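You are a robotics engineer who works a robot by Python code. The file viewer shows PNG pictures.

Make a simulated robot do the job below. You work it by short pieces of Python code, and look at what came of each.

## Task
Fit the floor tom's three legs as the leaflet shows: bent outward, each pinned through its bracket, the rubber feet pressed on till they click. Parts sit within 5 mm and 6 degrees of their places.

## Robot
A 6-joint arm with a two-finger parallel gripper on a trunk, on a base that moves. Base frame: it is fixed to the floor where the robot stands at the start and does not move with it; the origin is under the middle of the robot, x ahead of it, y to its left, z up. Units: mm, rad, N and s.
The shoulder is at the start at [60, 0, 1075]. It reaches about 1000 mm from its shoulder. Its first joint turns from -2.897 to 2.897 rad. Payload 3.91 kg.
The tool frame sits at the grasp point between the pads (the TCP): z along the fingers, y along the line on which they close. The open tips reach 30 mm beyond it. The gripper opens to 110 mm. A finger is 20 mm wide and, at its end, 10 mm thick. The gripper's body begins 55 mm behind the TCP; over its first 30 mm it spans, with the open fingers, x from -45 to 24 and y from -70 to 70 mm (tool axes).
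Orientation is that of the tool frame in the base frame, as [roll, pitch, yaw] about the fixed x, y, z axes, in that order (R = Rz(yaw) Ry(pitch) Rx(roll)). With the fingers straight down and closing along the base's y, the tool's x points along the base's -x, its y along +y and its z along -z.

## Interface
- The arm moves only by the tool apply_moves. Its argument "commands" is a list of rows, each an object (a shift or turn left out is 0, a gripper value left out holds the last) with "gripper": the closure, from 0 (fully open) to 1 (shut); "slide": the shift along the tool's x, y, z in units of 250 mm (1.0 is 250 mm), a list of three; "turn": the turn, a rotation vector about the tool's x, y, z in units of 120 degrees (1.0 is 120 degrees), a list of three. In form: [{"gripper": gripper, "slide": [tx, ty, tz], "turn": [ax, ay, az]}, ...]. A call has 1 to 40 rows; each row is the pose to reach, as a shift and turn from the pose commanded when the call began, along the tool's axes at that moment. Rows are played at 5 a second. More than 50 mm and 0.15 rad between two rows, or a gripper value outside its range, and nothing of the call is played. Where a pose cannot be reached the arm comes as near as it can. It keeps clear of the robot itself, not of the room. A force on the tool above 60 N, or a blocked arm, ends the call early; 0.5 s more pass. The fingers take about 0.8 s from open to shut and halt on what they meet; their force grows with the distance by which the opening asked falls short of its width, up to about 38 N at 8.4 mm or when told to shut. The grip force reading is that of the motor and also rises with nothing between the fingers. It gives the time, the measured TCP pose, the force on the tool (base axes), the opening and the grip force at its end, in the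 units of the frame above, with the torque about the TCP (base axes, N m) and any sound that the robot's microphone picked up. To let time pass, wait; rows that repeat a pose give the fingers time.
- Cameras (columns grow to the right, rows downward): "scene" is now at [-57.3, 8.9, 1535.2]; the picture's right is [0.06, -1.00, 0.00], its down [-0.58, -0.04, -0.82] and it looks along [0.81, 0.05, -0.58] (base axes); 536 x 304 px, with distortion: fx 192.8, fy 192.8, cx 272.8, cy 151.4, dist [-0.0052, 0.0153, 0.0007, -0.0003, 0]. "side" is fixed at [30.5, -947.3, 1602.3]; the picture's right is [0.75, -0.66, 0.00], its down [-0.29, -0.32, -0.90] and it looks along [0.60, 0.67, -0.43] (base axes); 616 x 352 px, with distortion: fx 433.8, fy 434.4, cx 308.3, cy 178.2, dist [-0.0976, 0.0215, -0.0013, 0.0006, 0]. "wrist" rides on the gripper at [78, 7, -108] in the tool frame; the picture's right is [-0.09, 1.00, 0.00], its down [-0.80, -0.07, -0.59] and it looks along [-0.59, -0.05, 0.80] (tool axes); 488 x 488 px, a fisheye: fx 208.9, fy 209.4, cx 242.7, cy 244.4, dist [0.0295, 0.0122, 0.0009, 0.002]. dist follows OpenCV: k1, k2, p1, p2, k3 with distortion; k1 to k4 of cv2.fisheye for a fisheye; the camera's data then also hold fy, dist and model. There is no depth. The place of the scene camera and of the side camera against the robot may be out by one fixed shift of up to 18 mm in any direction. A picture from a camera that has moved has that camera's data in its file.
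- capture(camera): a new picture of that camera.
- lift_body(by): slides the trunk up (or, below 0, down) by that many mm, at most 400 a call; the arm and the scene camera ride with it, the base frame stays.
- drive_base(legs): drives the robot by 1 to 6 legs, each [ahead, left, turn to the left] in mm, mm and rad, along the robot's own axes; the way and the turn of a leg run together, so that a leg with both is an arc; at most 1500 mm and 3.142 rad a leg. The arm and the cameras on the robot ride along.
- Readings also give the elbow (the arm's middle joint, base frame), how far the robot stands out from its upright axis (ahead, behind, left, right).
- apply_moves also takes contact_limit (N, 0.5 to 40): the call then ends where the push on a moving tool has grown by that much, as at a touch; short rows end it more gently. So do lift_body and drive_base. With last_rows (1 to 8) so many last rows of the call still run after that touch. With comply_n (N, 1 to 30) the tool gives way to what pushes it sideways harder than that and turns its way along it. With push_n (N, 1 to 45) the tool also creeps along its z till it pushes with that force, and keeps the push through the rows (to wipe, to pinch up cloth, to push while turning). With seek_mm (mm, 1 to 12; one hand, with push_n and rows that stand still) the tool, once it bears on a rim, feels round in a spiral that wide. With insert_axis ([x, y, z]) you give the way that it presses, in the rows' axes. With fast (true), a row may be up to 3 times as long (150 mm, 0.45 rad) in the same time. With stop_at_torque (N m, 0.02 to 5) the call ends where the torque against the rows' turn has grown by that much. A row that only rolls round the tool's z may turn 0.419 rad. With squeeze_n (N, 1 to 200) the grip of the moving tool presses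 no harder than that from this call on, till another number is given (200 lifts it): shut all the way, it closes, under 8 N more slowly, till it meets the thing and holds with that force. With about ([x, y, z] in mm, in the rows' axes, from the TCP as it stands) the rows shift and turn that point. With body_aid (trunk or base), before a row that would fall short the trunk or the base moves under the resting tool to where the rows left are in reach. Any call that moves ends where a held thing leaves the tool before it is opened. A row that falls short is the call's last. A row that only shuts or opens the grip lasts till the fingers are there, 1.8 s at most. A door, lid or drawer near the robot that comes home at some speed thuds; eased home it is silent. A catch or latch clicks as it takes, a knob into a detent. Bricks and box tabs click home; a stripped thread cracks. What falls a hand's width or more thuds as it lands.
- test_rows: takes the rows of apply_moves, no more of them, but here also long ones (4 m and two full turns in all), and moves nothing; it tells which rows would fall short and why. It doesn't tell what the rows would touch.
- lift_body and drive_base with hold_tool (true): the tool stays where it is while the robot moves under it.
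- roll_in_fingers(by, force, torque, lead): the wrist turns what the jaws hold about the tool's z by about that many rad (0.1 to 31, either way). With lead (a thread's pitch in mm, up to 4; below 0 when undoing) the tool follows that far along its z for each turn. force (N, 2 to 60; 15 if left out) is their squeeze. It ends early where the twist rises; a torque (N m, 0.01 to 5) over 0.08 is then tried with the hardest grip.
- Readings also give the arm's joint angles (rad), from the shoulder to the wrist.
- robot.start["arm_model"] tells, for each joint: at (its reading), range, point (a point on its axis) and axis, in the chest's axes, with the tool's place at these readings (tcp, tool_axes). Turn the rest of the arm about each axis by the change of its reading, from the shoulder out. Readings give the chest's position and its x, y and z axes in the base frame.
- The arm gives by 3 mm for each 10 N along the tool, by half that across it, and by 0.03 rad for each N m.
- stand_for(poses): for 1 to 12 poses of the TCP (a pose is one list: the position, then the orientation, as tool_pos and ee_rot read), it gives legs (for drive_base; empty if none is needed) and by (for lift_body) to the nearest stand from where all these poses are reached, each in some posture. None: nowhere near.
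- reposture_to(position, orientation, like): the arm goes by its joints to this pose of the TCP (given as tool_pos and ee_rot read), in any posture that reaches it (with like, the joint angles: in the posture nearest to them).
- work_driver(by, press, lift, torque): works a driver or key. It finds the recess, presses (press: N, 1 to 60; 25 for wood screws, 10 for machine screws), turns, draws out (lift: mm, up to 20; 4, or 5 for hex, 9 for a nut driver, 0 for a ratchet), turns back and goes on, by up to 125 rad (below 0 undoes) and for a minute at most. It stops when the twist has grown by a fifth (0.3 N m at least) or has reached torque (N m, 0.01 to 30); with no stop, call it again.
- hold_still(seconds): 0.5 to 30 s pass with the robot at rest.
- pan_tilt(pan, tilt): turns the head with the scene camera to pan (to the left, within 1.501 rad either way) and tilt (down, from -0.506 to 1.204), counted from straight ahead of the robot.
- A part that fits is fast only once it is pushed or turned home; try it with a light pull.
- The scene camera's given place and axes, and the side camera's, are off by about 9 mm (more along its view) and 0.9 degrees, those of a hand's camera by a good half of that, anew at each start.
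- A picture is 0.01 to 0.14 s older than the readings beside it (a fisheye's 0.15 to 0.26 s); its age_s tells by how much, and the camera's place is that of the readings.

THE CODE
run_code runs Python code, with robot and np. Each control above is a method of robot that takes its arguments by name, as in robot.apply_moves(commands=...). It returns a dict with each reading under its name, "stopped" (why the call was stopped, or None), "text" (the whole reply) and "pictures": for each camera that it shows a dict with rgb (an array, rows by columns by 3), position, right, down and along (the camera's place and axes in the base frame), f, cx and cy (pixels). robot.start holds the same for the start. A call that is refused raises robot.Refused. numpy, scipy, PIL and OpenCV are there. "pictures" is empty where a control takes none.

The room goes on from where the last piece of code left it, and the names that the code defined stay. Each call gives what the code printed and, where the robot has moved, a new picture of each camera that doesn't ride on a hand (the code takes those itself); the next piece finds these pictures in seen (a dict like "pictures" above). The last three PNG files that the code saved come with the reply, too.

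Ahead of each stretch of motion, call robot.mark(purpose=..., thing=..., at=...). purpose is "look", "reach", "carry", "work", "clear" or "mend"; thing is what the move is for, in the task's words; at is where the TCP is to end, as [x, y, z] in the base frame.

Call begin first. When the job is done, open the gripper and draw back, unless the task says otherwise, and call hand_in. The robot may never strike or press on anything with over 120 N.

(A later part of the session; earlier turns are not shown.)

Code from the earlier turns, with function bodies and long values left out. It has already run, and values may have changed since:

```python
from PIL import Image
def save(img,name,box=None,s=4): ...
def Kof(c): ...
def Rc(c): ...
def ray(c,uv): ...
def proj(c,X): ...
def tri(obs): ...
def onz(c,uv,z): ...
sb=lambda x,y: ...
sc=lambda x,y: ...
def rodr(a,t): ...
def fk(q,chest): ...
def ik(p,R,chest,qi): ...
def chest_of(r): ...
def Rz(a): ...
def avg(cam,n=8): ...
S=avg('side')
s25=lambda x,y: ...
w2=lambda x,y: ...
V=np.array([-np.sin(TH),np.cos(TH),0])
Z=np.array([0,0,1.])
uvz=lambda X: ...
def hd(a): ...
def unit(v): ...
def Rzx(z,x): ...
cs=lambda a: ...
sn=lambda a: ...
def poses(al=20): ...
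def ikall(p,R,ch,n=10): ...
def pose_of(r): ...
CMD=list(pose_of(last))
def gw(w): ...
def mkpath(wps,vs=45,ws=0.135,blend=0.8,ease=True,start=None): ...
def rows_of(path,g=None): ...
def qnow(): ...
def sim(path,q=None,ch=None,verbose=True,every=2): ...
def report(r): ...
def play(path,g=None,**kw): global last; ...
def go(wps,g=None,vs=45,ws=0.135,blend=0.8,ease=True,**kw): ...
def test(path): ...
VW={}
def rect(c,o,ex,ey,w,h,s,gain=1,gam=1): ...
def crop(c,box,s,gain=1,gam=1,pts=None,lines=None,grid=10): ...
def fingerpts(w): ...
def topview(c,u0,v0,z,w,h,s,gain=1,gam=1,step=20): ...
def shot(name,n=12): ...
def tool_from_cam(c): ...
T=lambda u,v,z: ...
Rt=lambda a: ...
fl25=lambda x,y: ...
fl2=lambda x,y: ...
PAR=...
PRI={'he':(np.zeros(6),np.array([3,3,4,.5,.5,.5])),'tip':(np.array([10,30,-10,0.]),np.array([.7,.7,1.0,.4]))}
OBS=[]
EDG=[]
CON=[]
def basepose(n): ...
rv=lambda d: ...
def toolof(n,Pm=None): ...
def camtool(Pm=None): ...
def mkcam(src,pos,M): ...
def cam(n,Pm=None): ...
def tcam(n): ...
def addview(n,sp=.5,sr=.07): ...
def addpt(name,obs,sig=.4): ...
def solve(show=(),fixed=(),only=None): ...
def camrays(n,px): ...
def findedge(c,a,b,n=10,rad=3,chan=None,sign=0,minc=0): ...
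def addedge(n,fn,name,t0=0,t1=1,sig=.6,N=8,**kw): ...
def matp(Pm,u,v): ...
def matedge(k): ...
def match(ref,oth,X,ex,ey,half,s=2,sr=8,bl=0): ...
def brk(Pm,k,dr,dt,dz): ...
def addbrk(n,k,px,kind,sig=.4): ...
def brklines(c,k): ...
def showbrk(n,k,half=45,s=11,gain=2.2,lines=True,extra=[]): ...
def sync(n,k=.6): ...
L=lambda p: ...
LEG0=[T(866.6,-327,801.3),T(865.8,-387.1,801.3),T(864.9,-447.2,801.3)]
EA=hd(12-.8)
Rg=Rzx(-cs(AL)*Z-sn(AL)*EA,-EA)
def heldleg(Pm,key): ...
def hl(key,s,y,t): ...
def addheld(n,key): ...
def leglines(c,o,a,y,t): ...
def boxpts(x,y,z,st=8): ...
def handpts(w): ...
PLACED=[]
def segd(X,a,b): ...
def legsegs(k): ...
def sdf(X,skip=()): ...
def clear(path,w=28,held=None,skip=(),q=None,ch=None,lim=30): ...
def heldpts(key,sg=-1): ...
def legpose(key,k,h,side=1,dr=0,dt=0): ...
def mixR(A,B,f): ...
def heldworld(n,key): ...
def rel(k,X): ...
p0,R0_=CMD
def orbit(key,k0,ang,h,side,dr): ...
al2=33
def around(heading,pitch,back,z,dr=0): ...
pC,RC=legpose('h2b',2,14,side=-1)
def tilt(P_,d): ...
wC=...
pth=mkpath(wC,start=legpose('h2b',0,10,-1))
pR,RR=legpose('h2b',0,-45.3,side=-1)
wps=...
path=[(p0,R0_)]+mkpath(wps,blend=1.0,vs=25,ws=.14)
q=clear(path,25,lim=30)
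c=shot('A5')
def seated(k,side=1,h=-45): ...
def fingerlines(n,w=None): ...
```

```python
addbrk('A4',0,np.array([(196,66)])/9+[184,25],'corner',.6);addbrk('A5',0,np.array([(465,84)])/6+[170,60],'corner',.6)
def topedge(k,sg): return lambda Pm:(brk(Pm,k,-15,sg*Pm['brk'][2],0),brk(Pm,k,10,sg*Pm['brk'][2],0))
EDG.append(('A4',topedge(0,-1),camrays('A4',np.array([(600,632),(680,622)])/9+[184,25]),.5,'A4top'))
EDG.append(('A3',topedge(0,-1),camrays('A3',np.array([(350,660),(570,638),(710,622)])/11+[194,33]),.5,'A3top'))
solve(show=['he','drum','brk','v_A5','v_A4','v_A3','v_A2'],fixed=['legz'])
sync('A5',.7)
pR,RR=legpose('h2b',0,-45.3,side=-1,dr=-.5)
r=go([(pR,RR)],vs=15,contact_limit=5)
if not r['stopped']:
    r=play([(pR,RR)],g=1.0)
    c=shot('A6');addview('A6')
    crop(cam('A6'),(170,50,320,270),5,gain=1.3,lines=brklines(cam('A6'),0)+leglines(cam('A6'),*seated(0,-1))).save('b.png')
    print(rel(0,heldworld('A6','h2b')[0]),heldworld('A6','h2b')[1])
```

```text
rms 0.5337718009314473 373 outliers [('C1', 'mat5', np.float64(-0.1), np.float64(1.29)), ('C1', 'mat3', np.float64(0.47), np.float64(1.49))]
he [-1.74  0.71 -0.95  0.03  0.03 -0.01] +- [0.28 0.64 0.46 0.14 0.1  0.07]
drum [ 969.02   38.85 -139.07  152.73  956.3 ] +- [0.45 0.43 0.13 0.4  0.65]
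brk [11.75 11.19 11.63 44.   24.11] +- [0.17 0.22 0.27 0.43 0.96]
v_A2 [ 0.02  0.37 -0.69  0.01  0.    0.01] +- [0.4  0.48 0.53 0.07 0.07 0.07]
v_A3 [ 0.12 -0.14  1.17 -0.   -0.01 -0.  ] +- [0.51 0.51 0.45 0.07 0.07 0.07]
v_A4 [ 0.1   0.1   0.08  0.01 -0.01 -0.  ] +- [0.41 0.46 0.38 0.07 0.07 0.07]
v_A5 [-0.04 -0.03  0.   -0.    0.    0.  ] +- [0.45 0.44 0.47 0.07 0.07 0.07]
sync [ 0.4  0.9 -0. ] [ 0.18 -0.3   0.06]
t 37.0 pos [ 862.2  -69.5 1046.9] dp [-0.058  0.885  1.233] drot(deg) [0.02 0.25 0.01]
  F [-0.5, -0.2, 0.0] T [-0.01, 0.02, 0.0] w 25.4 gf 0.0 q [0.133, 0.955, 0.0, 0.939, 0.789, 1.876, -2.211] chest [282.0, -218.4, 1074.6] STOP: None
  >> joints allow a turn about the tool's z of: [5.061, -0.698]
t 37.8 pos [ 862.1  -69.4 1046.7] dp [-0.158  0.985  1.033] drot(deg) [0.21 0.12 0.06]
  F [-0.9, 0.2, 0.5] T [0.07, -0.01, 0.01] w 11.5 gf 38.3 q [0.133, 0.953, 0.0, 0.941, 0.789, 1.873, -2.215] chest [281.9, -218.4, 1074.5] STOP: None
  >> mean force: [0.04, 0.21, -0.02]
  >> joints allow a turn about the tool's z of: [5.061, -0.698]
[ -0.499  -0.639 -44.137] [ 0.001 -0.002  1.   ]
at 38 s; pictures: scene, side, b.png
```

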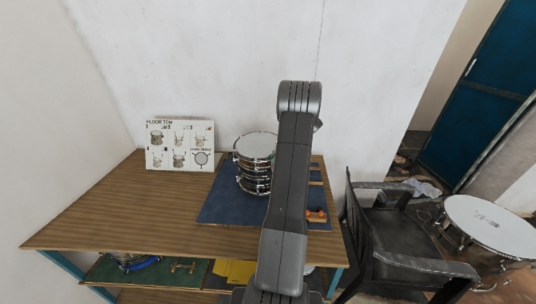

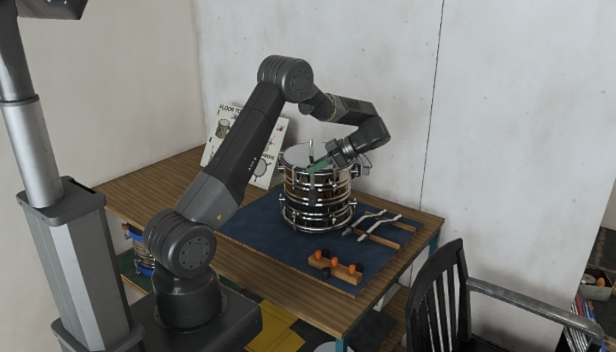

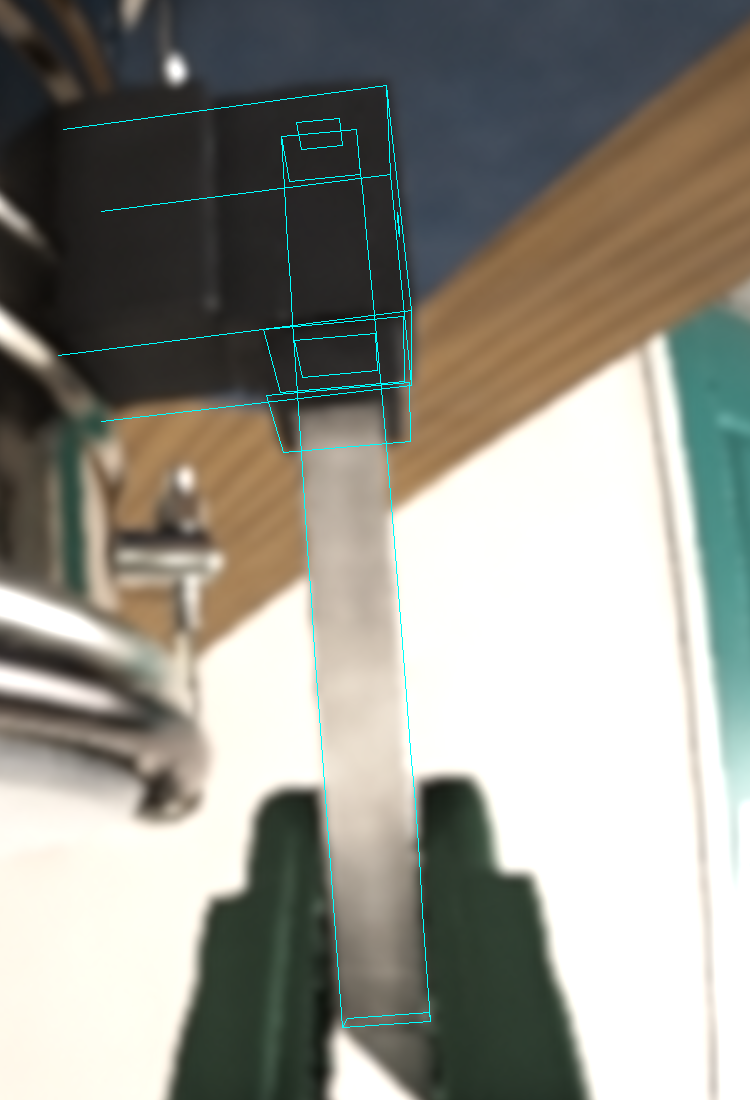

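```python
def setheld(key,n,o,a):
    p,R=toolof(n);o_t=R.T@(o-p);a_t=R.T@a;g_=o_t+130*a_t
    PAR[key]=np.array([g_[0],g_[2],np.degrees(np.arcsin(-a_t[2])),0,0]);PRI[key]=(PAR[key].copy(),np.array([1,1,.25,.15,.1]));print(PAR[key],g_[1])
setheld('h2b','A6',brk(PAR,0,0,0,-45),Z)
PLACED[:]=[]
robot.mark(purpose='carry',thing='first leg into the left bracket',at=L(legpose('h2b',2,-45,-1)[0]))
r=play([(pR+Z*h,RR) for h in (3,8,13,18,23,28,33,38,43,48,52)],contact_limit=10)
if not r['stopped']:
    pC,RC=legpose('h2b',2,13,side=-1)
    wC=[orbit('h2b',0,0,60,-1,5)]+[tilt(orbit('h2b',0,a,75,-1,12),t) for a,t in((-30,6),(-60,15),(-90,13))]+[tilt(orbit('h2b',0,-120,60,-1,5),2),(pC,RC)]
    pth=mkpath(wC,ws=.125);q2=clear(pth,12,heldpts('h2b',1));test(pth)
    r=play(pth)
    c=shot('C2');addview('C2');save(c['rgb'][::-1,::-1],'a.png',None,2)
    showbrk('C2',2,extra=leglines(cam('C2'),*heldworld('C2','h2b')),gain=1.6).save('b.png')
    showbrk('C2',2,lines=False,gain=2).save('c.png')
```

```text
[-2.045 13.305 32.853  0.     0.   ] 0.4198488593544933
t 40.4 pos [ 862.4  -69.7 1097.2] dp [ 0.142  0.685 -0.467] drot(deg) [0.08 0.01 0.06]
  F [-0.1, 0.7, -2.2] T [0.0, -0.04, 0.03] w 11.5 gf 37.8 q [0.134, 0.888, 0.0, 0.904, 0.812, 1.944, -2.14] chest [282.0, -218.4, 1074.5] STOP: None
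  >> joints allow a turn about the tool's z of: [5.061, -0.873]
rows 21 ikerr 0.0 maxstep 0.43 qend [-0.5   0.75  1.47 -1.6   0.43  1.9 ] min|q5| 0.34 margin [2.33 1.2  0.87 1.26 0.05 0.89]
   {('held', 'drum'): (12.8, 20), ('held', 'brk0'): (18.9, 0), ('held', 'lug'): (25.2, 15), ('held', 'brk2'): (9.4, 20)}
every row is in reach
t 45.8 pos [ 928.7  186.3 1105.9] dp [ 0.704 -0.178  1.103] drot(deg) [-0.02  0.02  0.19]
  F [-0.6, 0.6, -2.5] T [-0.02, -0.01, -0.02] w 11.5 gf 38.2 q [-0.489, 0.747, 0.0, 1.473, -1.599, 0.422, 1.895] chest [280.7, -217.2, 1075.7] STOP: None
  >> joints allow a turn about the tool's z of: [1.047, -4.887]
C2 2 box (np.int64(181), np.int64(9)) s 11
C2 2 box (np.int64(181), np.int64(9)) s 11
at 46 s; pictures: scene, side, a.png, b.png, c.png
```

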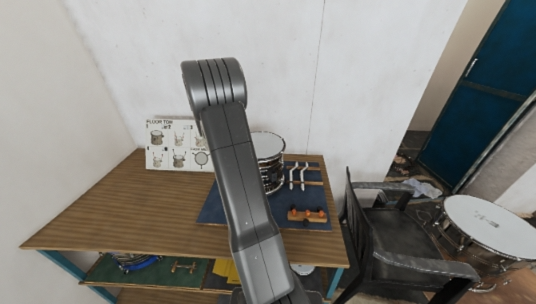

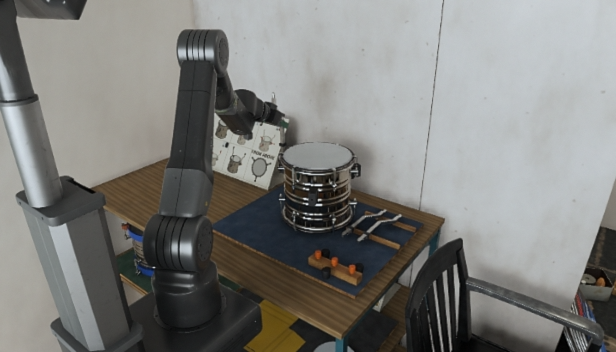

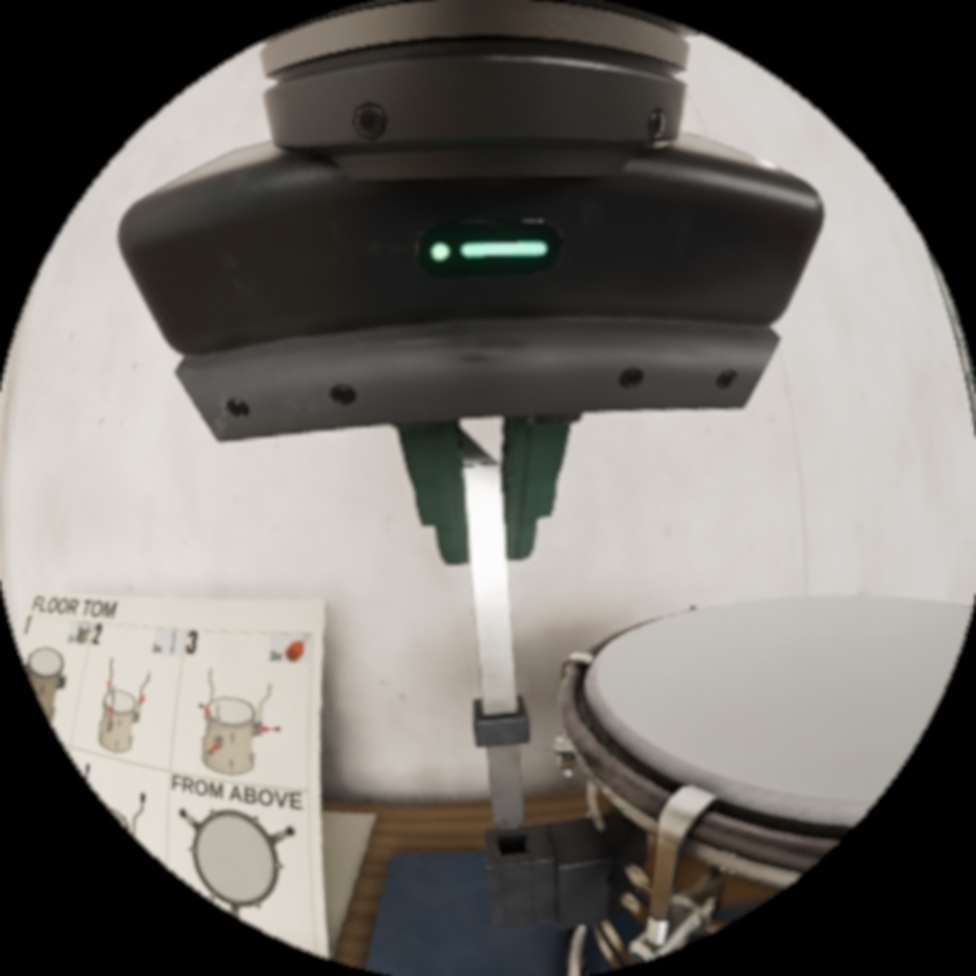

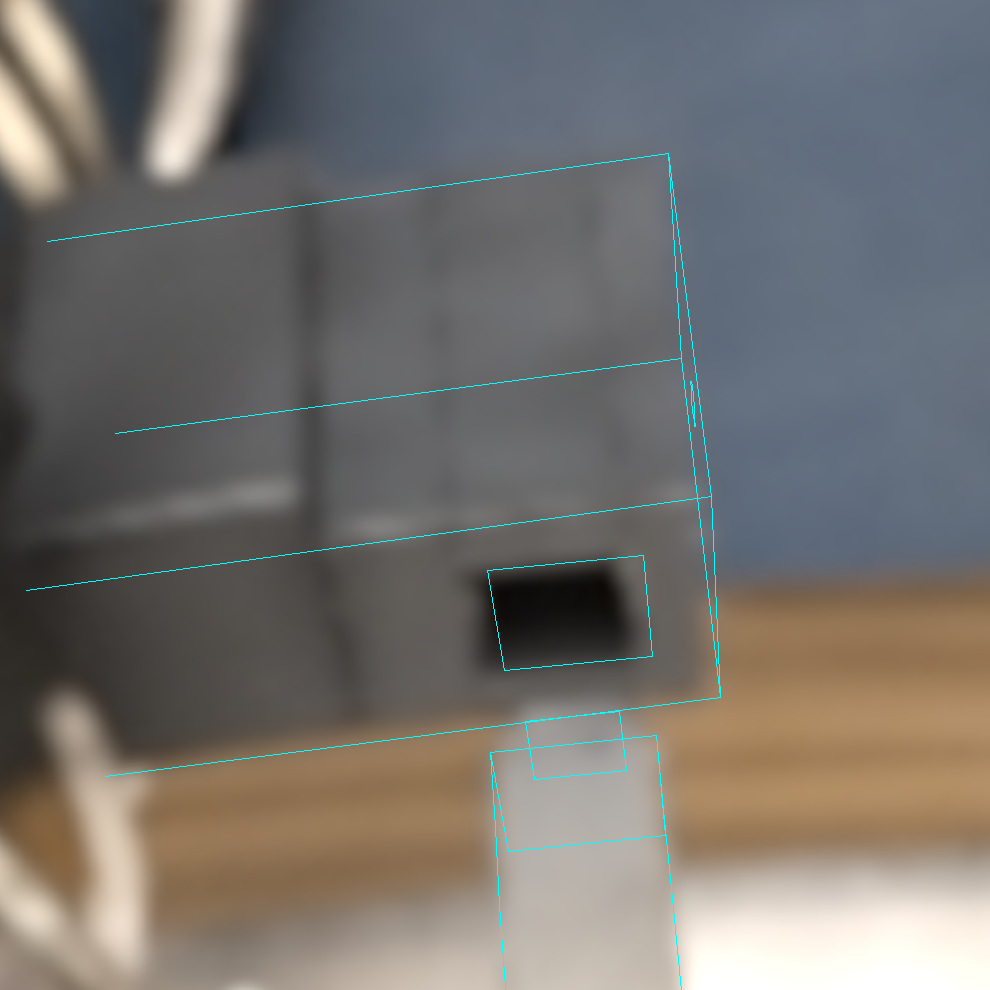

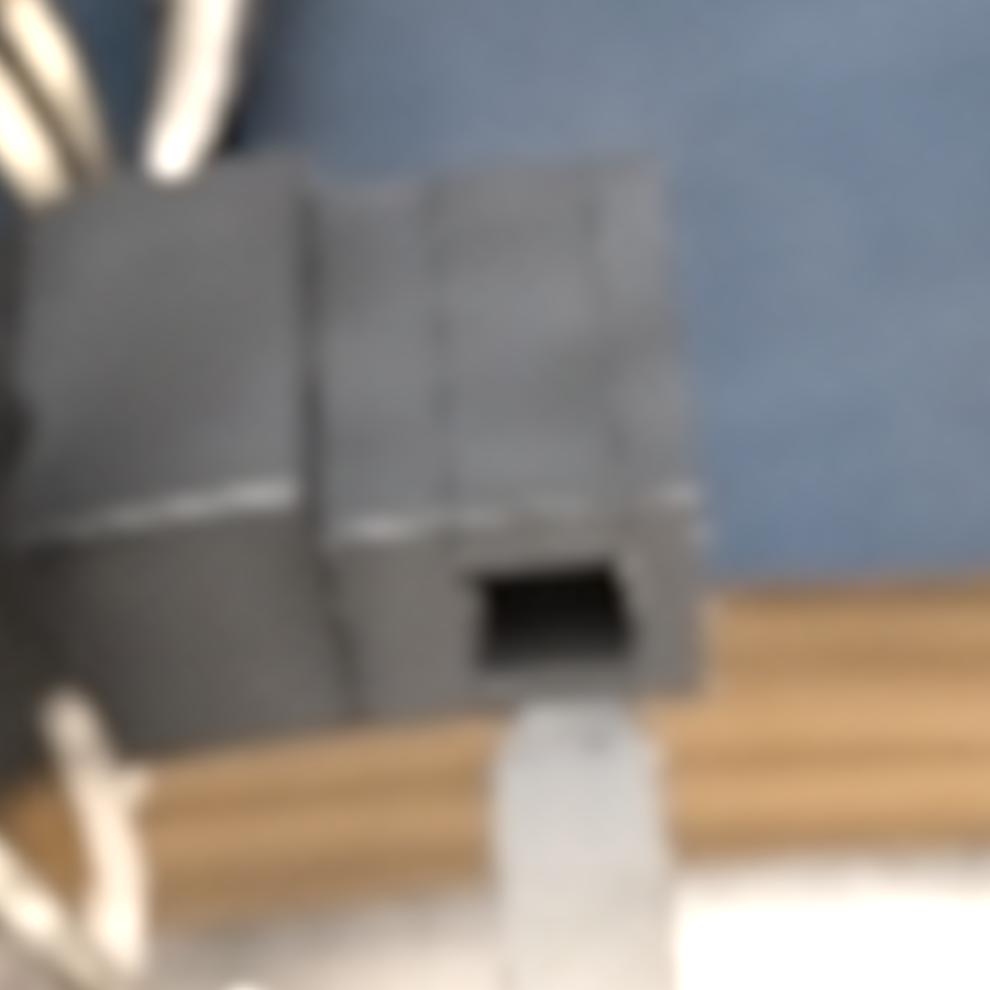

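```python
addbrk('C2',2,np.array([(468,572),(622,557),(640,655),(480,672)])/11+[181,9],'hole');addbrk('C2',2,np.array([(657,153),(703,492),(703,694)])/11+[181,9],'corner',.6)
solve(show=['he','drum','brk','v_C2'],fixed=['legz'])
o,a,y,t=heldworld('C2','h2b');print(rel(2,o),a)
CMD[0],CMD[1]=toolof('C2')
HS=(7,3,-1,-5,-10,-15,-20,-25,-30,-35,-39,-42,-44,-45.3,-46.3,-47.2,-48)
r=play([legpose('h2b',2,h,-1) for h in HS],contact_limit=6)
c=shot('C3');addview('C3');o,a,y,t=heldworld('C3','h2b');print(rel(2,o),a)
showbrk('C3',2,lines=False,gain=2).save('c.png')
```

```text
rms 0.5413736214723354 399 outliers [('C1', 'mat5', np.float64(-0.07), np.float64(1.29)), ('C1', 'mat3', np.float64(0.51), np.float64(1.49))]
he [-1.64  0.7  -0.98  0.03 -0.   -0.02] +- [0.27 0.63 0.47 0.14 0.09 0.07]
drum [ 968.97   38.47 -139.12  152.35  956.17] +- [0.43 0.33 0.11 0.32 0.63]
brk [11.81 11.33 11.65 43.94 24.04] +- [0.15 0.2  0.24 0.41 0.97]
v_C2 [ 0.01  0.57  0.    0.02 -0.    0.  ] +- [0.43 0.47 0.42 0.07 0.07 0.07]
[ 0.881  0.081 14.706] [0.001 0.    1.   ]
t 49.8 pos [ 929.3  185.7 1047.3] dp [ 1.145 -0.068  3.633] drot(deg) [-0.07 -0.57 -0.34]
  F [2.6, 0.2, 0.1] T [0.08, -0.13, 0.02] w 11.5 gf 37.7 q [-0.456, 0.834, 0.0, 1.508, -1.913, 0.431, 2.217] chest [280.8, -217.3, 1075.7] STOP: stopped in row 17: the force on the tool changed by as much as was asked; the commanded pose now lies on the row's line, as far along as the tool got
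  >> joints allow a turn about the tool's z of: [0.698, -5.236]
  >> stopped in row 17: the force on the tool changed by as much as was asked; the commanded pose now lies on the row's line, as far along as the tool got
[  0.031  -1.315 -43.83 ] [-0.01  0.    1.  ]
C3 2 box (np.int64(184), np.int64(59)) s 11
at 50 s; pictures: scene, side, c.png
```

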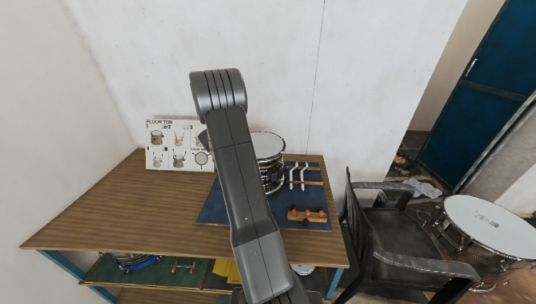

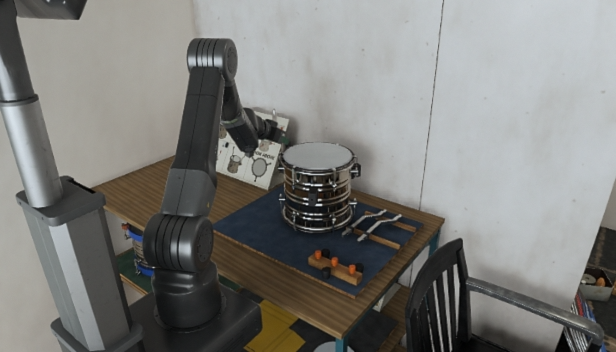

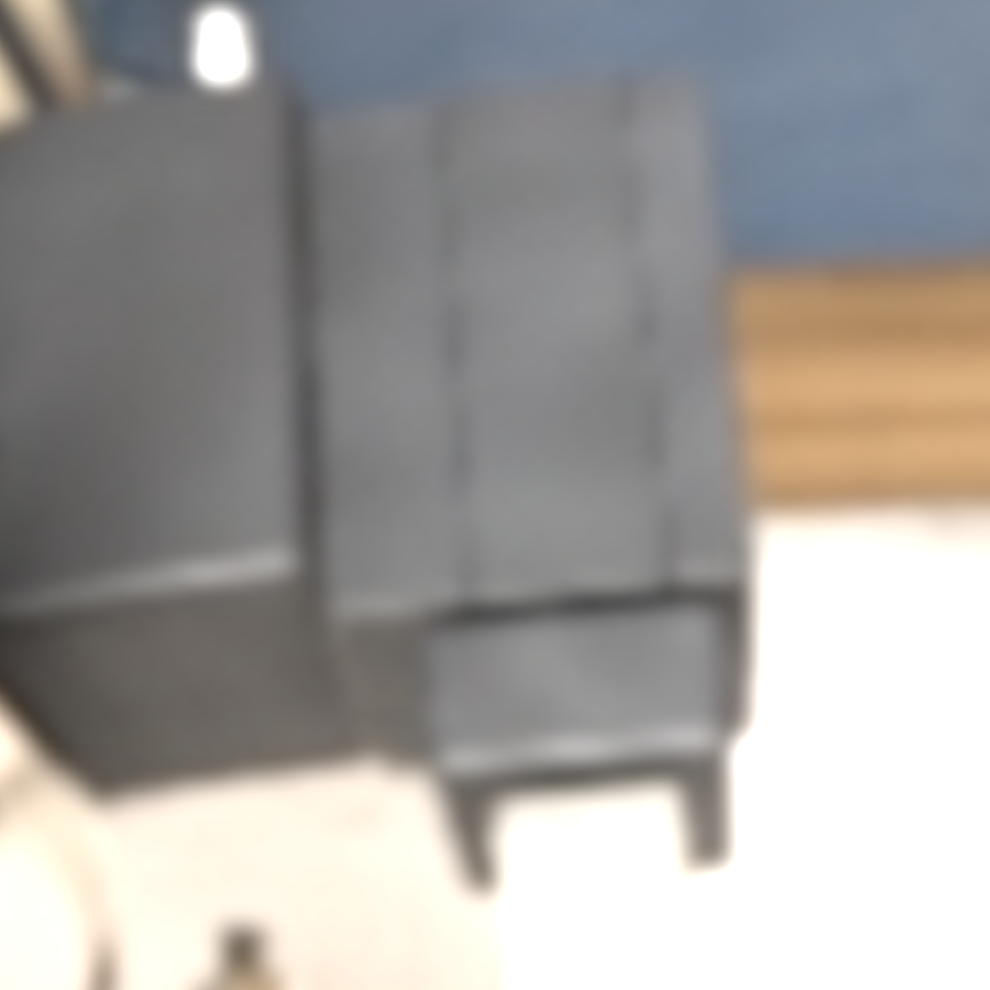

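```python
PLACED[:]=[2]
CMD[0],CMD[1]=legpose('h2b',2,-44.3,-1);p0,R0_=CMD
pg=LEG0[1]+129*EA-14.5*Rg[:,2]
wps=[(p0-50*R0_[:,2],R0_),([865,60,1090],mixR(R0_,Rg,.3)),([880,-140,1075],mixR(R0_,Rg,.65)),(T(965,-395,950),mixR(R0_,Rg,.9)),(pg+36*Z,Rg)]
path=[(p0,R0_)]+mkpath(wps,blend=.7,vs=36,ws=.13);q=clear(path,27,lim=30);test(path)
clear([(pg,Rg)],27,q=q)
robot.mark(purpose='reach',thing='second leg',at=L(pg))
r=play(path,g=gw(26))
c=shot('L3');addview('L3');sync('L3',.7)
topview(cam('L3'),980,-385,807.3,200,260,4,step=10).save('b.png')
```

```text
rows 22 ikerr 0.0 maxstep 0.42 qend [ 0.07  1.43  0.38 -0.01  1.54 -0.05] min|q5| 0.36 margin [2.38 0.63 0.34 0.97 0.47 0.8 ]
   {('body', 'leg2'): (26.1, 0), ('fing', 'drum'): (0.7, 0), ('fing', 'leg2'): (3.9, 1), ('body', 'drum'): (14.7, 16), ('body', 'lug'): (23.6, 21), ('fore', 'drum'): (29.0, 21)}
every row is in reach
rows 1 ikerr 0.0 maxstep 0.05 qend [ 0.07  1.48  0.36 -0.01  1.5  -0.05] min|q5| 1.5 margin [2.79 0.57 0.33 2.85 0.5  2.95]
   {('body', 'drum'): (21.2, 0), ('body', 'lug'): (25.6, 0), ('fing', 'table'): (3.1, 0), ('fore', 'drum'): (9.9, 0), ('fore', 'lug'): (25.2, 0)}
t 55.7 pos [1058.3 -172.7  849.6] dp [ 1.437  0.289 -1.883] drot(deg) [-0.06  0.14 -0.39]
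  F [-0.7, 0.1, 0.5] T [-0.01, -0.02, 0.01] w 25.6 gf 0.0 q [0.073, 1.431, 0.0, 0.377, -0.012, 1.543, -0.049] chest [282.1, -217.7, 1074.6] STOP: None
  >> joints allow a turn about the tool's z of: [2.967, -2.967]
sync [ 0.9  0.1 -2.5] [-0.11  0.08 -0.4 ]
at 56 s; pictures: scene, side, b.png
```

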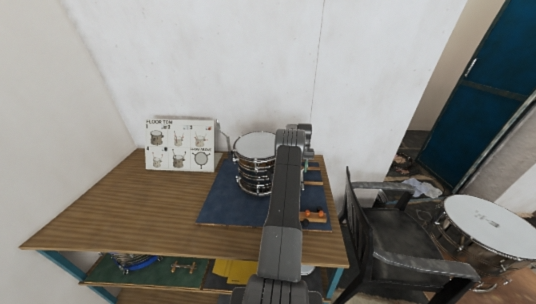

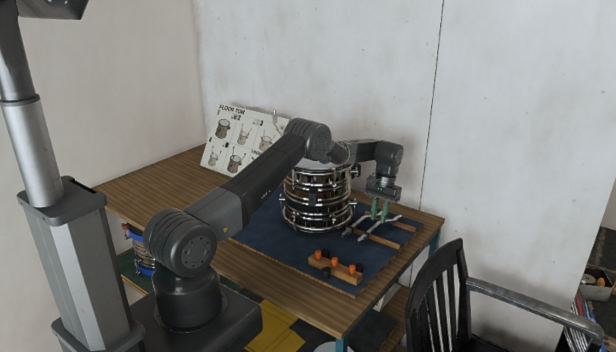

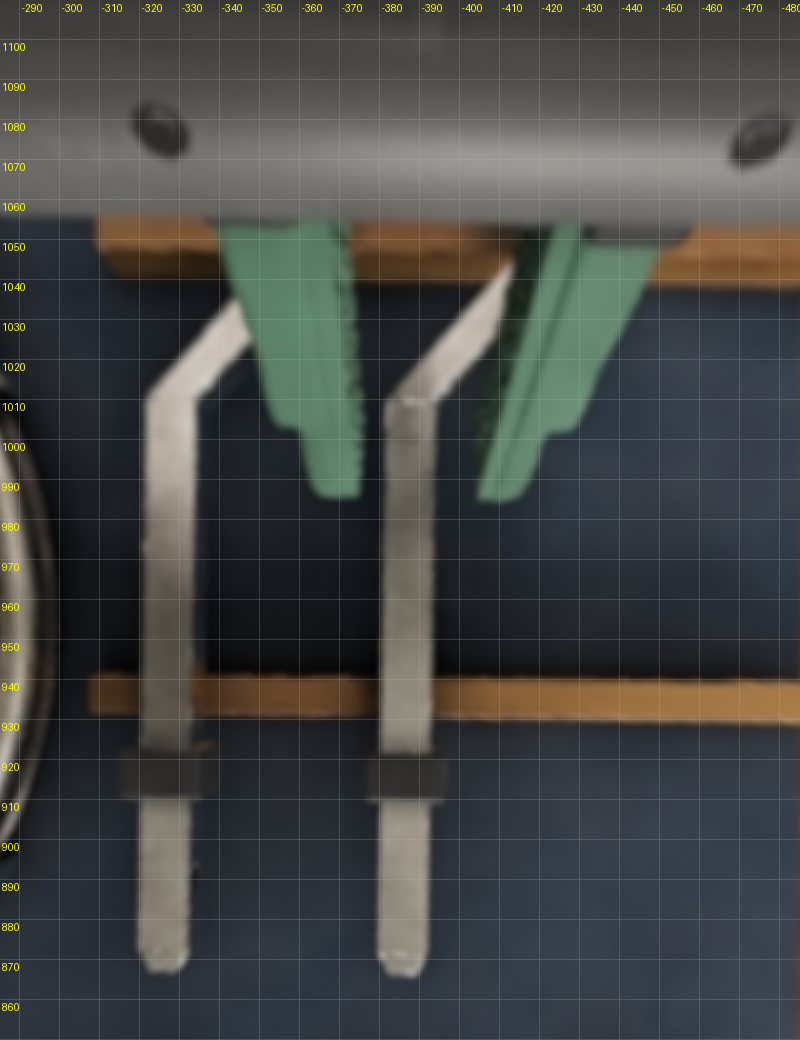

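```python
pg=pg+0.7*V
r=go([(pg,Rg)],vs=18)
r=play([(pg,Rg)],g=1.0)
c=shot('G1');addview('G1');setheld('h1','G1',LEG0[1]-1.2*EA,EA)
pB,RB=legpose('h1',1,14)
wps=[(pg+Z*45-V*6,Rg),(T(1020,-415,960),mixR(Rg,RB,.15)),(T(1070,-350,1110),mixR(Rg,RB,.6)),(legpose('h1',1,50,dr=12,dt=-15)[0],mixR(Rg,RB,.95)),(pB,RB)]
path=mkpath(wps,blend=.8,vs=36,ws=.12);q=clear(path,12,heldpts('h1'));test(path)
clear([legpose('h1',1,-45)],26,q=q)
c=tcam('G1');crop(c,(180,20,300,270),4,lines=leglines(c,*heldleg(PAR,'h1'))).save('a.png')
```

```text
t 56.9 pos [1057.9 -177.   818.6] dp [ 1.182 -4.696  3.117] drot(deg) [ 0.26 -0.56 -0.2 ]
  F [-0.4, -0.4, 0.1] T [0.01, 0.0, -0.03] w 25.6 gf 0.1 q [0.075, 1.475, 0.0, 0.375, -0.01, 1.491, -0.054] chest [281.3, -220.5, 1075.2] STOP: None
  >> joints allow a turn about the tool's z of: [2.967, -2.967]
  >> the forearm leant on something, up to 24 N
t 57.6 pos [1057.8 -176.7  818.8] dp [ 1.082 -4.396  3.317] drot(deg) [ 0.4  -0.41 -0.12]
  F [-0.6, -0.1, 0.4] T [0.0, -0.01, 0.02] w 11.5 gf 37.8 q [0.075, 1.48, 0.0, 0.363, -0.01, 1.499, -0.056] chest [280.2, -220.8, 1075.1] STOP: None
  >> mean force: [0.16, -0.05, 0.08]
  >> joints allow a turn about the tool's z of: [2.967, -2.967]
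  >> the forearm leant on something, up to 27 N
[-0.584 18.115 11.539  0.     0.   ] 4.014737990336176
rows 19 ikerr 0.0 maxstep 0.13 qend [ 0.21  1.11  0.61  1.41  1.21 -1.66] min|q5| 1.17 margin [2.65 0.6  0.33 1.46 0.48 1.34]
   {('body', 'drum'): (22.9, 0), ('body', 'lug'): (25.4, 0), ('fing', 'table'): (18.9, 0), ('held', 'table'): (26.0, 0), ('fore', 'drum'): (19.3, 0), ('held', 'lug'): (22.0, 14), ('held', 'drum'): (12.5, 18), ('held', 'brk1'): (10.3, 18)}
every row is in reach
rows 1 ikerr 0.0 maxstep 0.1 qend [ 0.21  1.19  0.63  1.44  1.2  -1.76] min|q5| 1.2 margin [2.65 0.87 0.59 1.42 0.8  1.25]
   {('body', 'drum'): (5.0, 0), ('body', 'lug'): (28.7, 0), ('fing', 'drum'): (6.4, 0)}
at 58 s; pictures: scene, side, a.png
```

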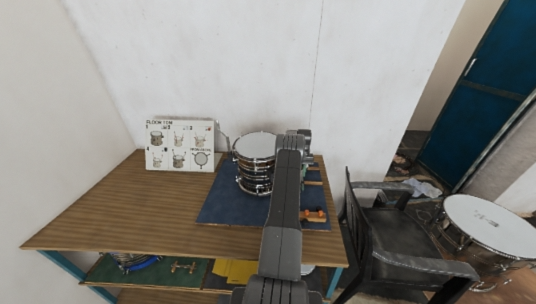

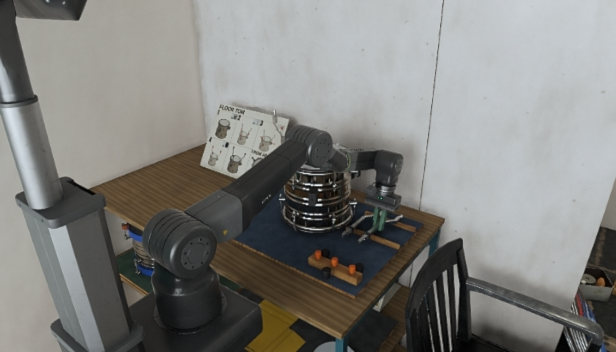

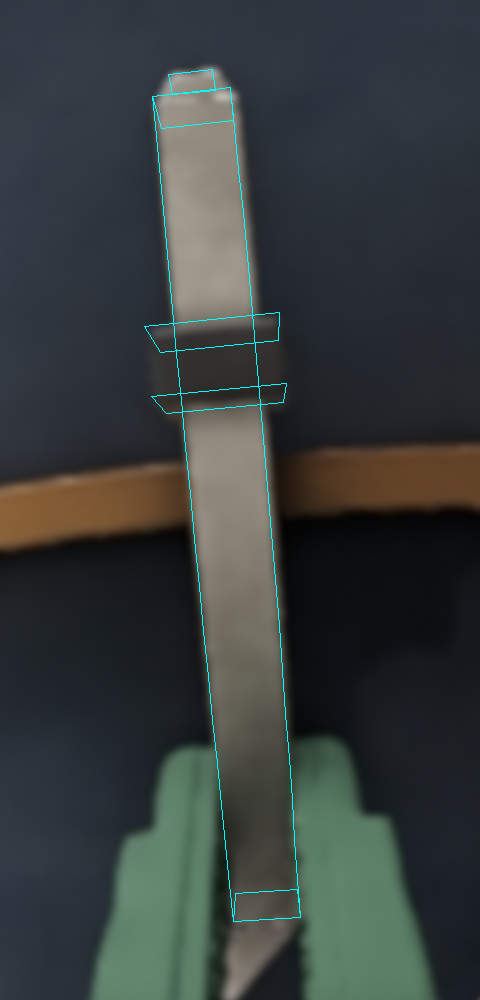

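```python
pB,RB=legpose('h1',1,20,dr=3)
wps=[(pg+Z*50-V*10,Rg),(T(1020,-420,965),mixR(Rg,RB,.15)),(T(1070,-355,1115),mixR(Rg,RB,.6)),(legpose('h1',1,52,dr=14,dt=-15)[0],mixR(Rg,RB,.95)),(pB,RB)]
path=mkpath(wps,blend=.8,vs=36,ws=.12);q=clear(path,12,heldpts('h1'),lim=70);clear([legpose('h1',1,-45)],26,q=q,lim=80)
robot.mark(purpose='carry',thing='second leg into the far bracket',at=L(legpose('h1',1,-45)[0]))
r=play(path)
c=shot('B1');addview('B1');save(c['rgb'][::-1,::-1],'a.png',None,2)
showbrk('B1',1,extra=leglines(cam('B1'),*heldworld('B1','h1')),gain=1.6,half=60,s=8).save('b.png')
Sn=avg('side');Image.fromarray(np.hstack([np.array(crop(x,(265,130,375,245),6)) for x in(S,Sn)])).save('c.png')
```

```text
rows 19 ikerr 0.0 maxstep 0.12 qend [ 0.21  1.11  0.59  1.4   1.22 -1.64] min|q5| 1.18 margin [2.65 0.6  0.33 1.46 0.47 1.36]
   {('body', 'drum'): (23.8, 0), ('body', 'lug'): (26.3, 0), ('body', 'brk1'): (62.9, 0), ('cam', 'drum'): (41.8, 18), ('fing', 'table'): (18.8, 0), ('held', 'table'): (25.8, 0), ('fore', 'drum'): (19.7, 0), ('fore', 'lug'): (37.2, 0), ('wrist', 'drum'): (59.6, 0), ('wrist', 'lug'): (53.3, 0), ('held', 'drum'): (15.5, 18), ('held', 'lug'): (24.6, 14), ('held', 'brk1'): (15.7, 18), ('cam', 'lug'): (56.1, 18)}
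rows 1 ikerr 0.0 maxstep 0.12 qend [ 0.21  1.19  0.63  1.44  1.2  -1.76] min|q5| 1.2 margin [2.65 0.87 0.59 1.42 0.8  1.25]
   {('body', 'drum'): (5.0, 0), ('body', 'lug'): (28.7, 0), ('cam', 'drum'): (32.9, 0), ('cam', 'lug'): (40.8, 0), ('fing', 'drum'): (6.4, 0), ('fing', 'lug'): (39.6, 0), ('fing', 'brk1'): (68.8, 0), ('wrist', 'drum'): (48.8, 0), ('wrist', 'lug'): (62.0, 0)}
t 61.9 pos [1108.2  -30.2 1109.3] dp [-1.694 -0.902  0.081] drot(deg) [0.43 0.09 0.27]
  F [-0.3, 0.0, -2.7] T [-0.04, 0.04, 0.01] w 11.5 gf 38.0 q [0.22, 1.103, 0.0, 0.606, 1.412, 1.227, -1.648] chest [282.7, -219.3, 1075.3] STOP: None
  >> joints allow a turn about the tool's z of: [4.538, -1.222]
  >> the forearm leant on something, up to 28 N
B1 1 box (np.int64(173), np.int64(-62)) s 8
at 62 s; pictures: scene, side, a.png, b.png, c.png
```

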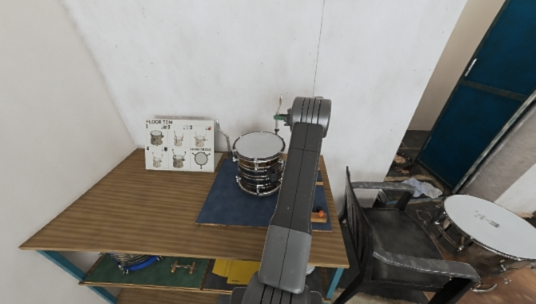

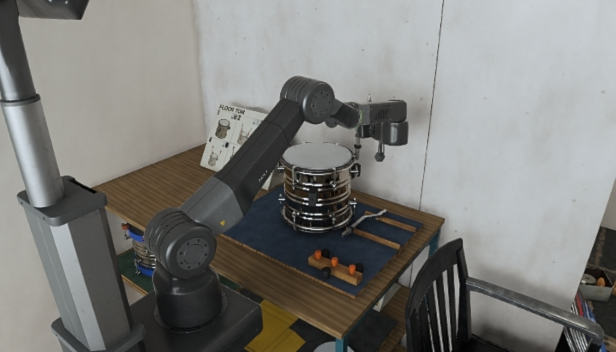

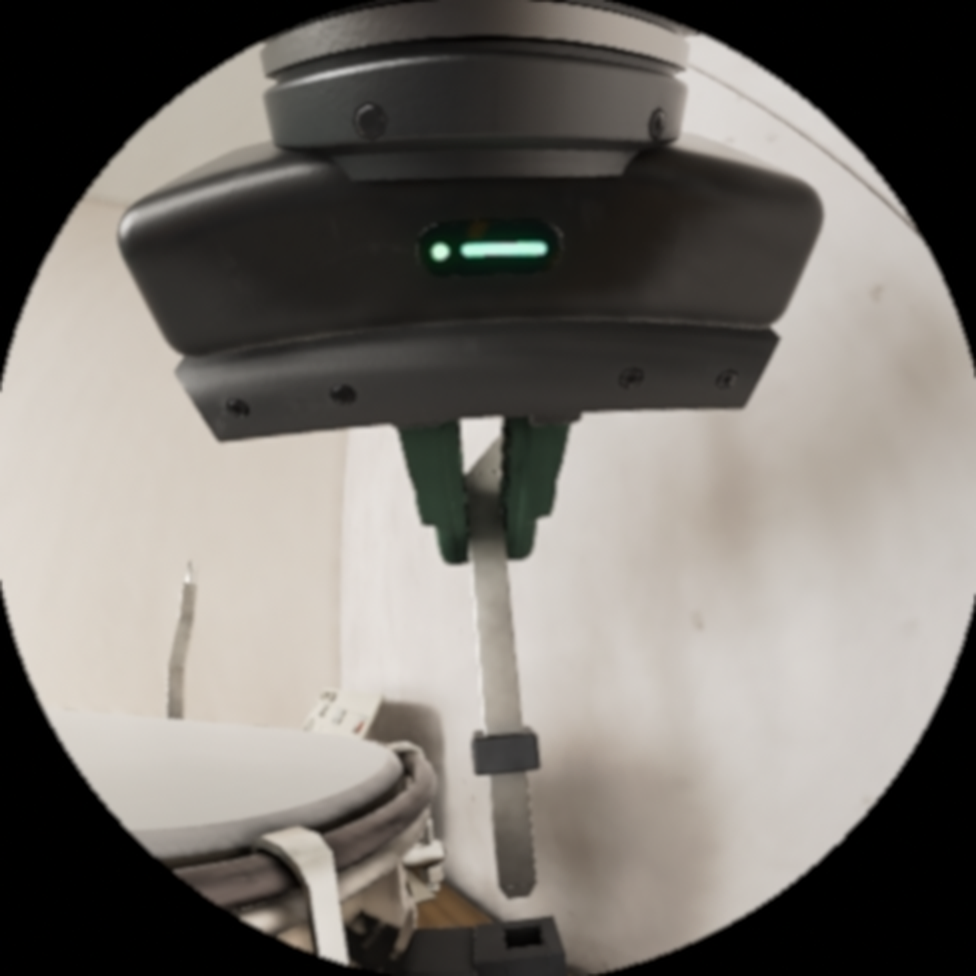

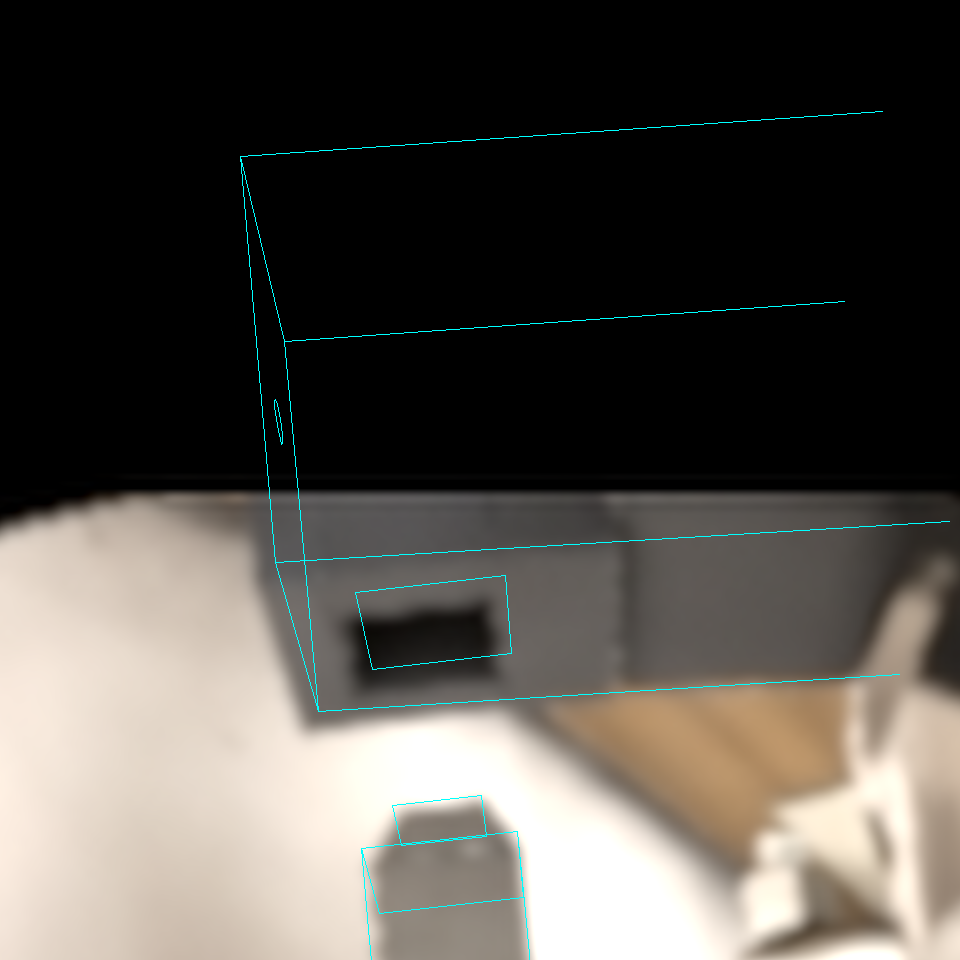

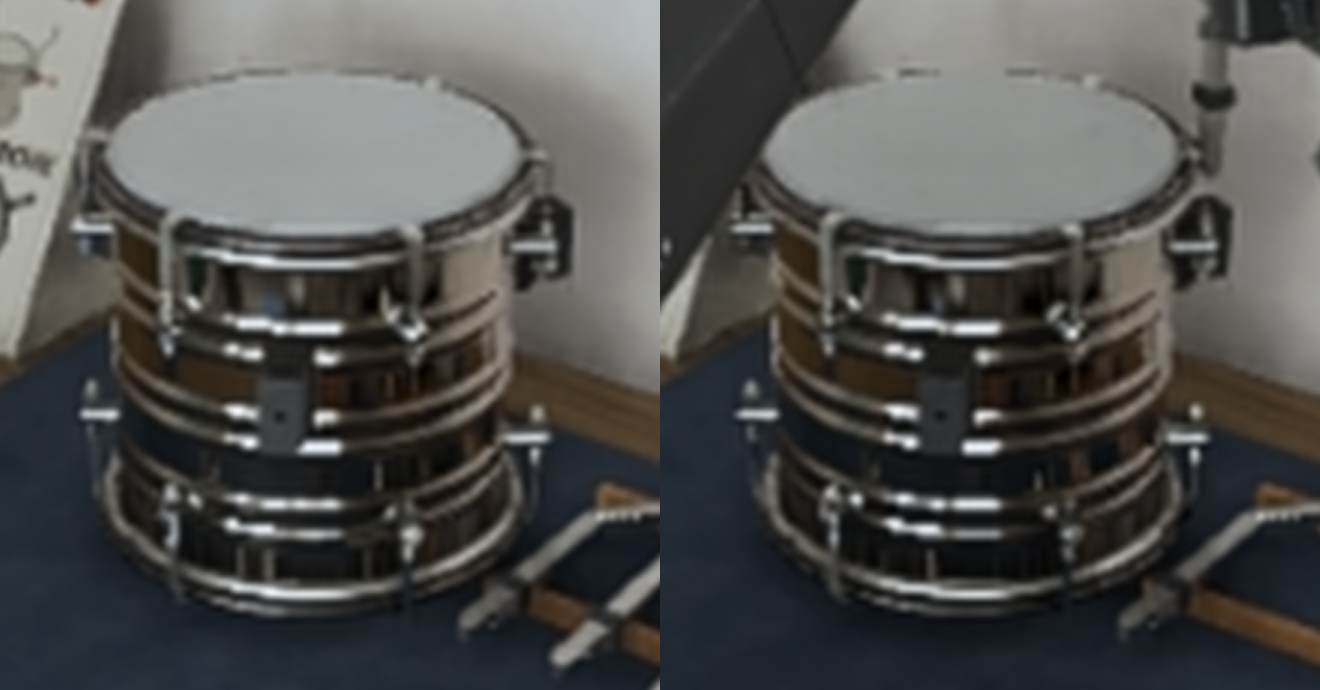

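```python
NEP=[0]
def newepoch(sig=(3,3,1.)):
    k='drum_%d'%NEP[0];NEP[0]+=1;PAR[k]=PAR['drum'][:3].copy()
    def wrap(fn):
        if getattr(fn,'frozen',False):return fn
        def g(Pm): 
            Q=dict(Pm);Q['drum']=np.r_[Pm[k],Pm['drum'][3:]];return fn(Q)
        g.frozen=True;return g
    OBS[:]=[(o[0],wrap(o[1]))+o[2:] for o in OBS];EDG[:]=[(o[0],wrap(o[1]))+o[2:] for o in EDG];CON[:]=[wrap(f) for f in CON]
    CON.append(lambda Pm:(Pm['drum'][:3]-Pm[k])/np.array(sig))
newepoch()
addbrk('B1',1,np.array([(342,617),(496,599),(503,680),(356,698)])/8+[173,-62],'hole');addbrk('B1',1,np.array([(254,582),(304,736)])/8+[173,-62],'corner',.6)
solve(show=['he','drum','drum_0','brk','v_B1'],fixed=['legz'])
o,a,y,t=heldworld('B1','h1');print(rel(1,o),a)
c=tcam('B1');crop(c,(180,20,300,270),4,lines=leglines(c,*heldleg(PAR,'h1'))).save('a.png')
```

```text
rms 0.5544544343267452 443 outliers [('C1', 'mat5', np.float64(-0.06), np.float64(1.29)), ('C1', 'mat3', np.float64(0.51), np.float64(1.49))]
he [-1.66  0.82 -1.09  0.04  0.01 -0.02] +- [0.27 0.63 0.47 0.14 0.09 0.07]
drum [ 970.91   39.97 -139.14  152.32  956.33] +- [0.9  1.85 0.64 0.32 0.62]
brk [11.98 11.46 11.79 43.92 23.87] +- [0.14 0.18 0.23 0.41 0.99]
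v_B1 [-0.05 -0.04 -0.66 -0.01  0.    0.  ] +- [0.5  0.5  0.7  0.07 0.07 0.07]
drum_0 [ 968.95   38.51 -139.11] +- [0.42 0.33 0.11]
[-0.075 -2.933 19.307] [ 0.002 -0.006  1.   ]
at 62 s; pictures: a.png
```

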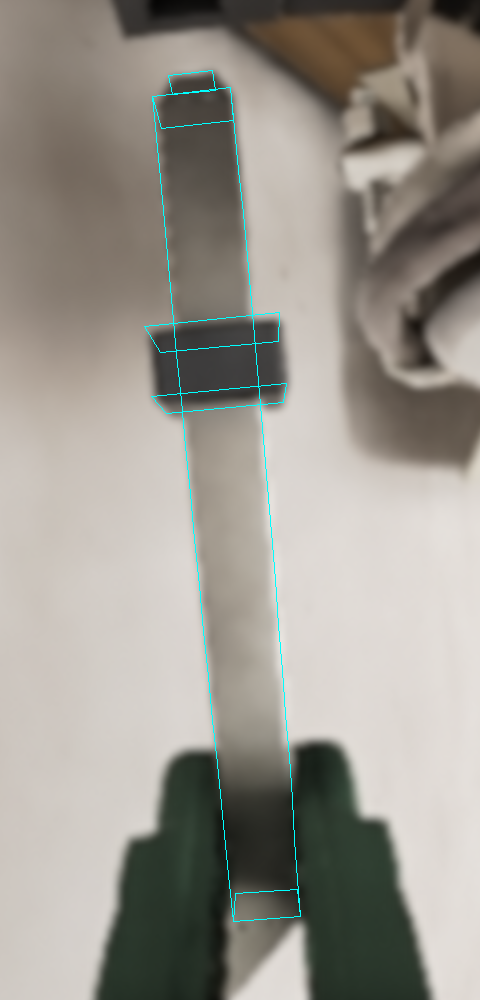

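```python
PAR['h1']+=np.array([-1,0,0,.2,-.2]);PRI['h1']=(PAR['h1'].copy(),PRI['h1'][1])
CMD[0],CMD[1]=toolof('B1')
r=play([legpose('h1',1,h) for h in (13,)+HS],contact_limit=6)
c=shot('B2');addview('B2');o,a,y,t=heldworld('B2','h1');print(rel(1,o),a)
showbrk('B2',1,half=55,s=9,gain=2).save('b.png')
showbrk('B2',1,half=55,s=9,lines=False,gain=2).save('c.png')
```

```text
t 66.1 pos [1109.4  -26.4 1043.8] dp [0.344 0.71  3.396] drot(deg) [ 0.31 -0.09  0.15]
  F [-1.1, 1.7, 0.3] T [0.16, 0.06, 0.01] w 11.5 gf 38.1 q [0.218, 1.187, 0.0, 0.621, 1.449, 1.21, -1.759] chest [282.4, -219.2, 1075.2] STOP: stopped in row 18: the force on the tool changed by as much as was asked; the commanded pose now lies on the row's line, as far along as the tool got
  >> joints allow a turn about the tool's z of: [4.712, -1.222]
  >> stopped in row 18: the force on the tool changed by as much as was asked; the commanded pose now lies on the row's line, as far along as the tool got
[ -0.08    0.862 -44.334] [-0.001 -0.005  1.   ]
B2 1 box (np.int64(186), np.int64(26)) s 9
B2 1 box (np.int64(186), np.int64(26)) s 9
at 66 s; pictures: scene, side, b.png, c.png
```

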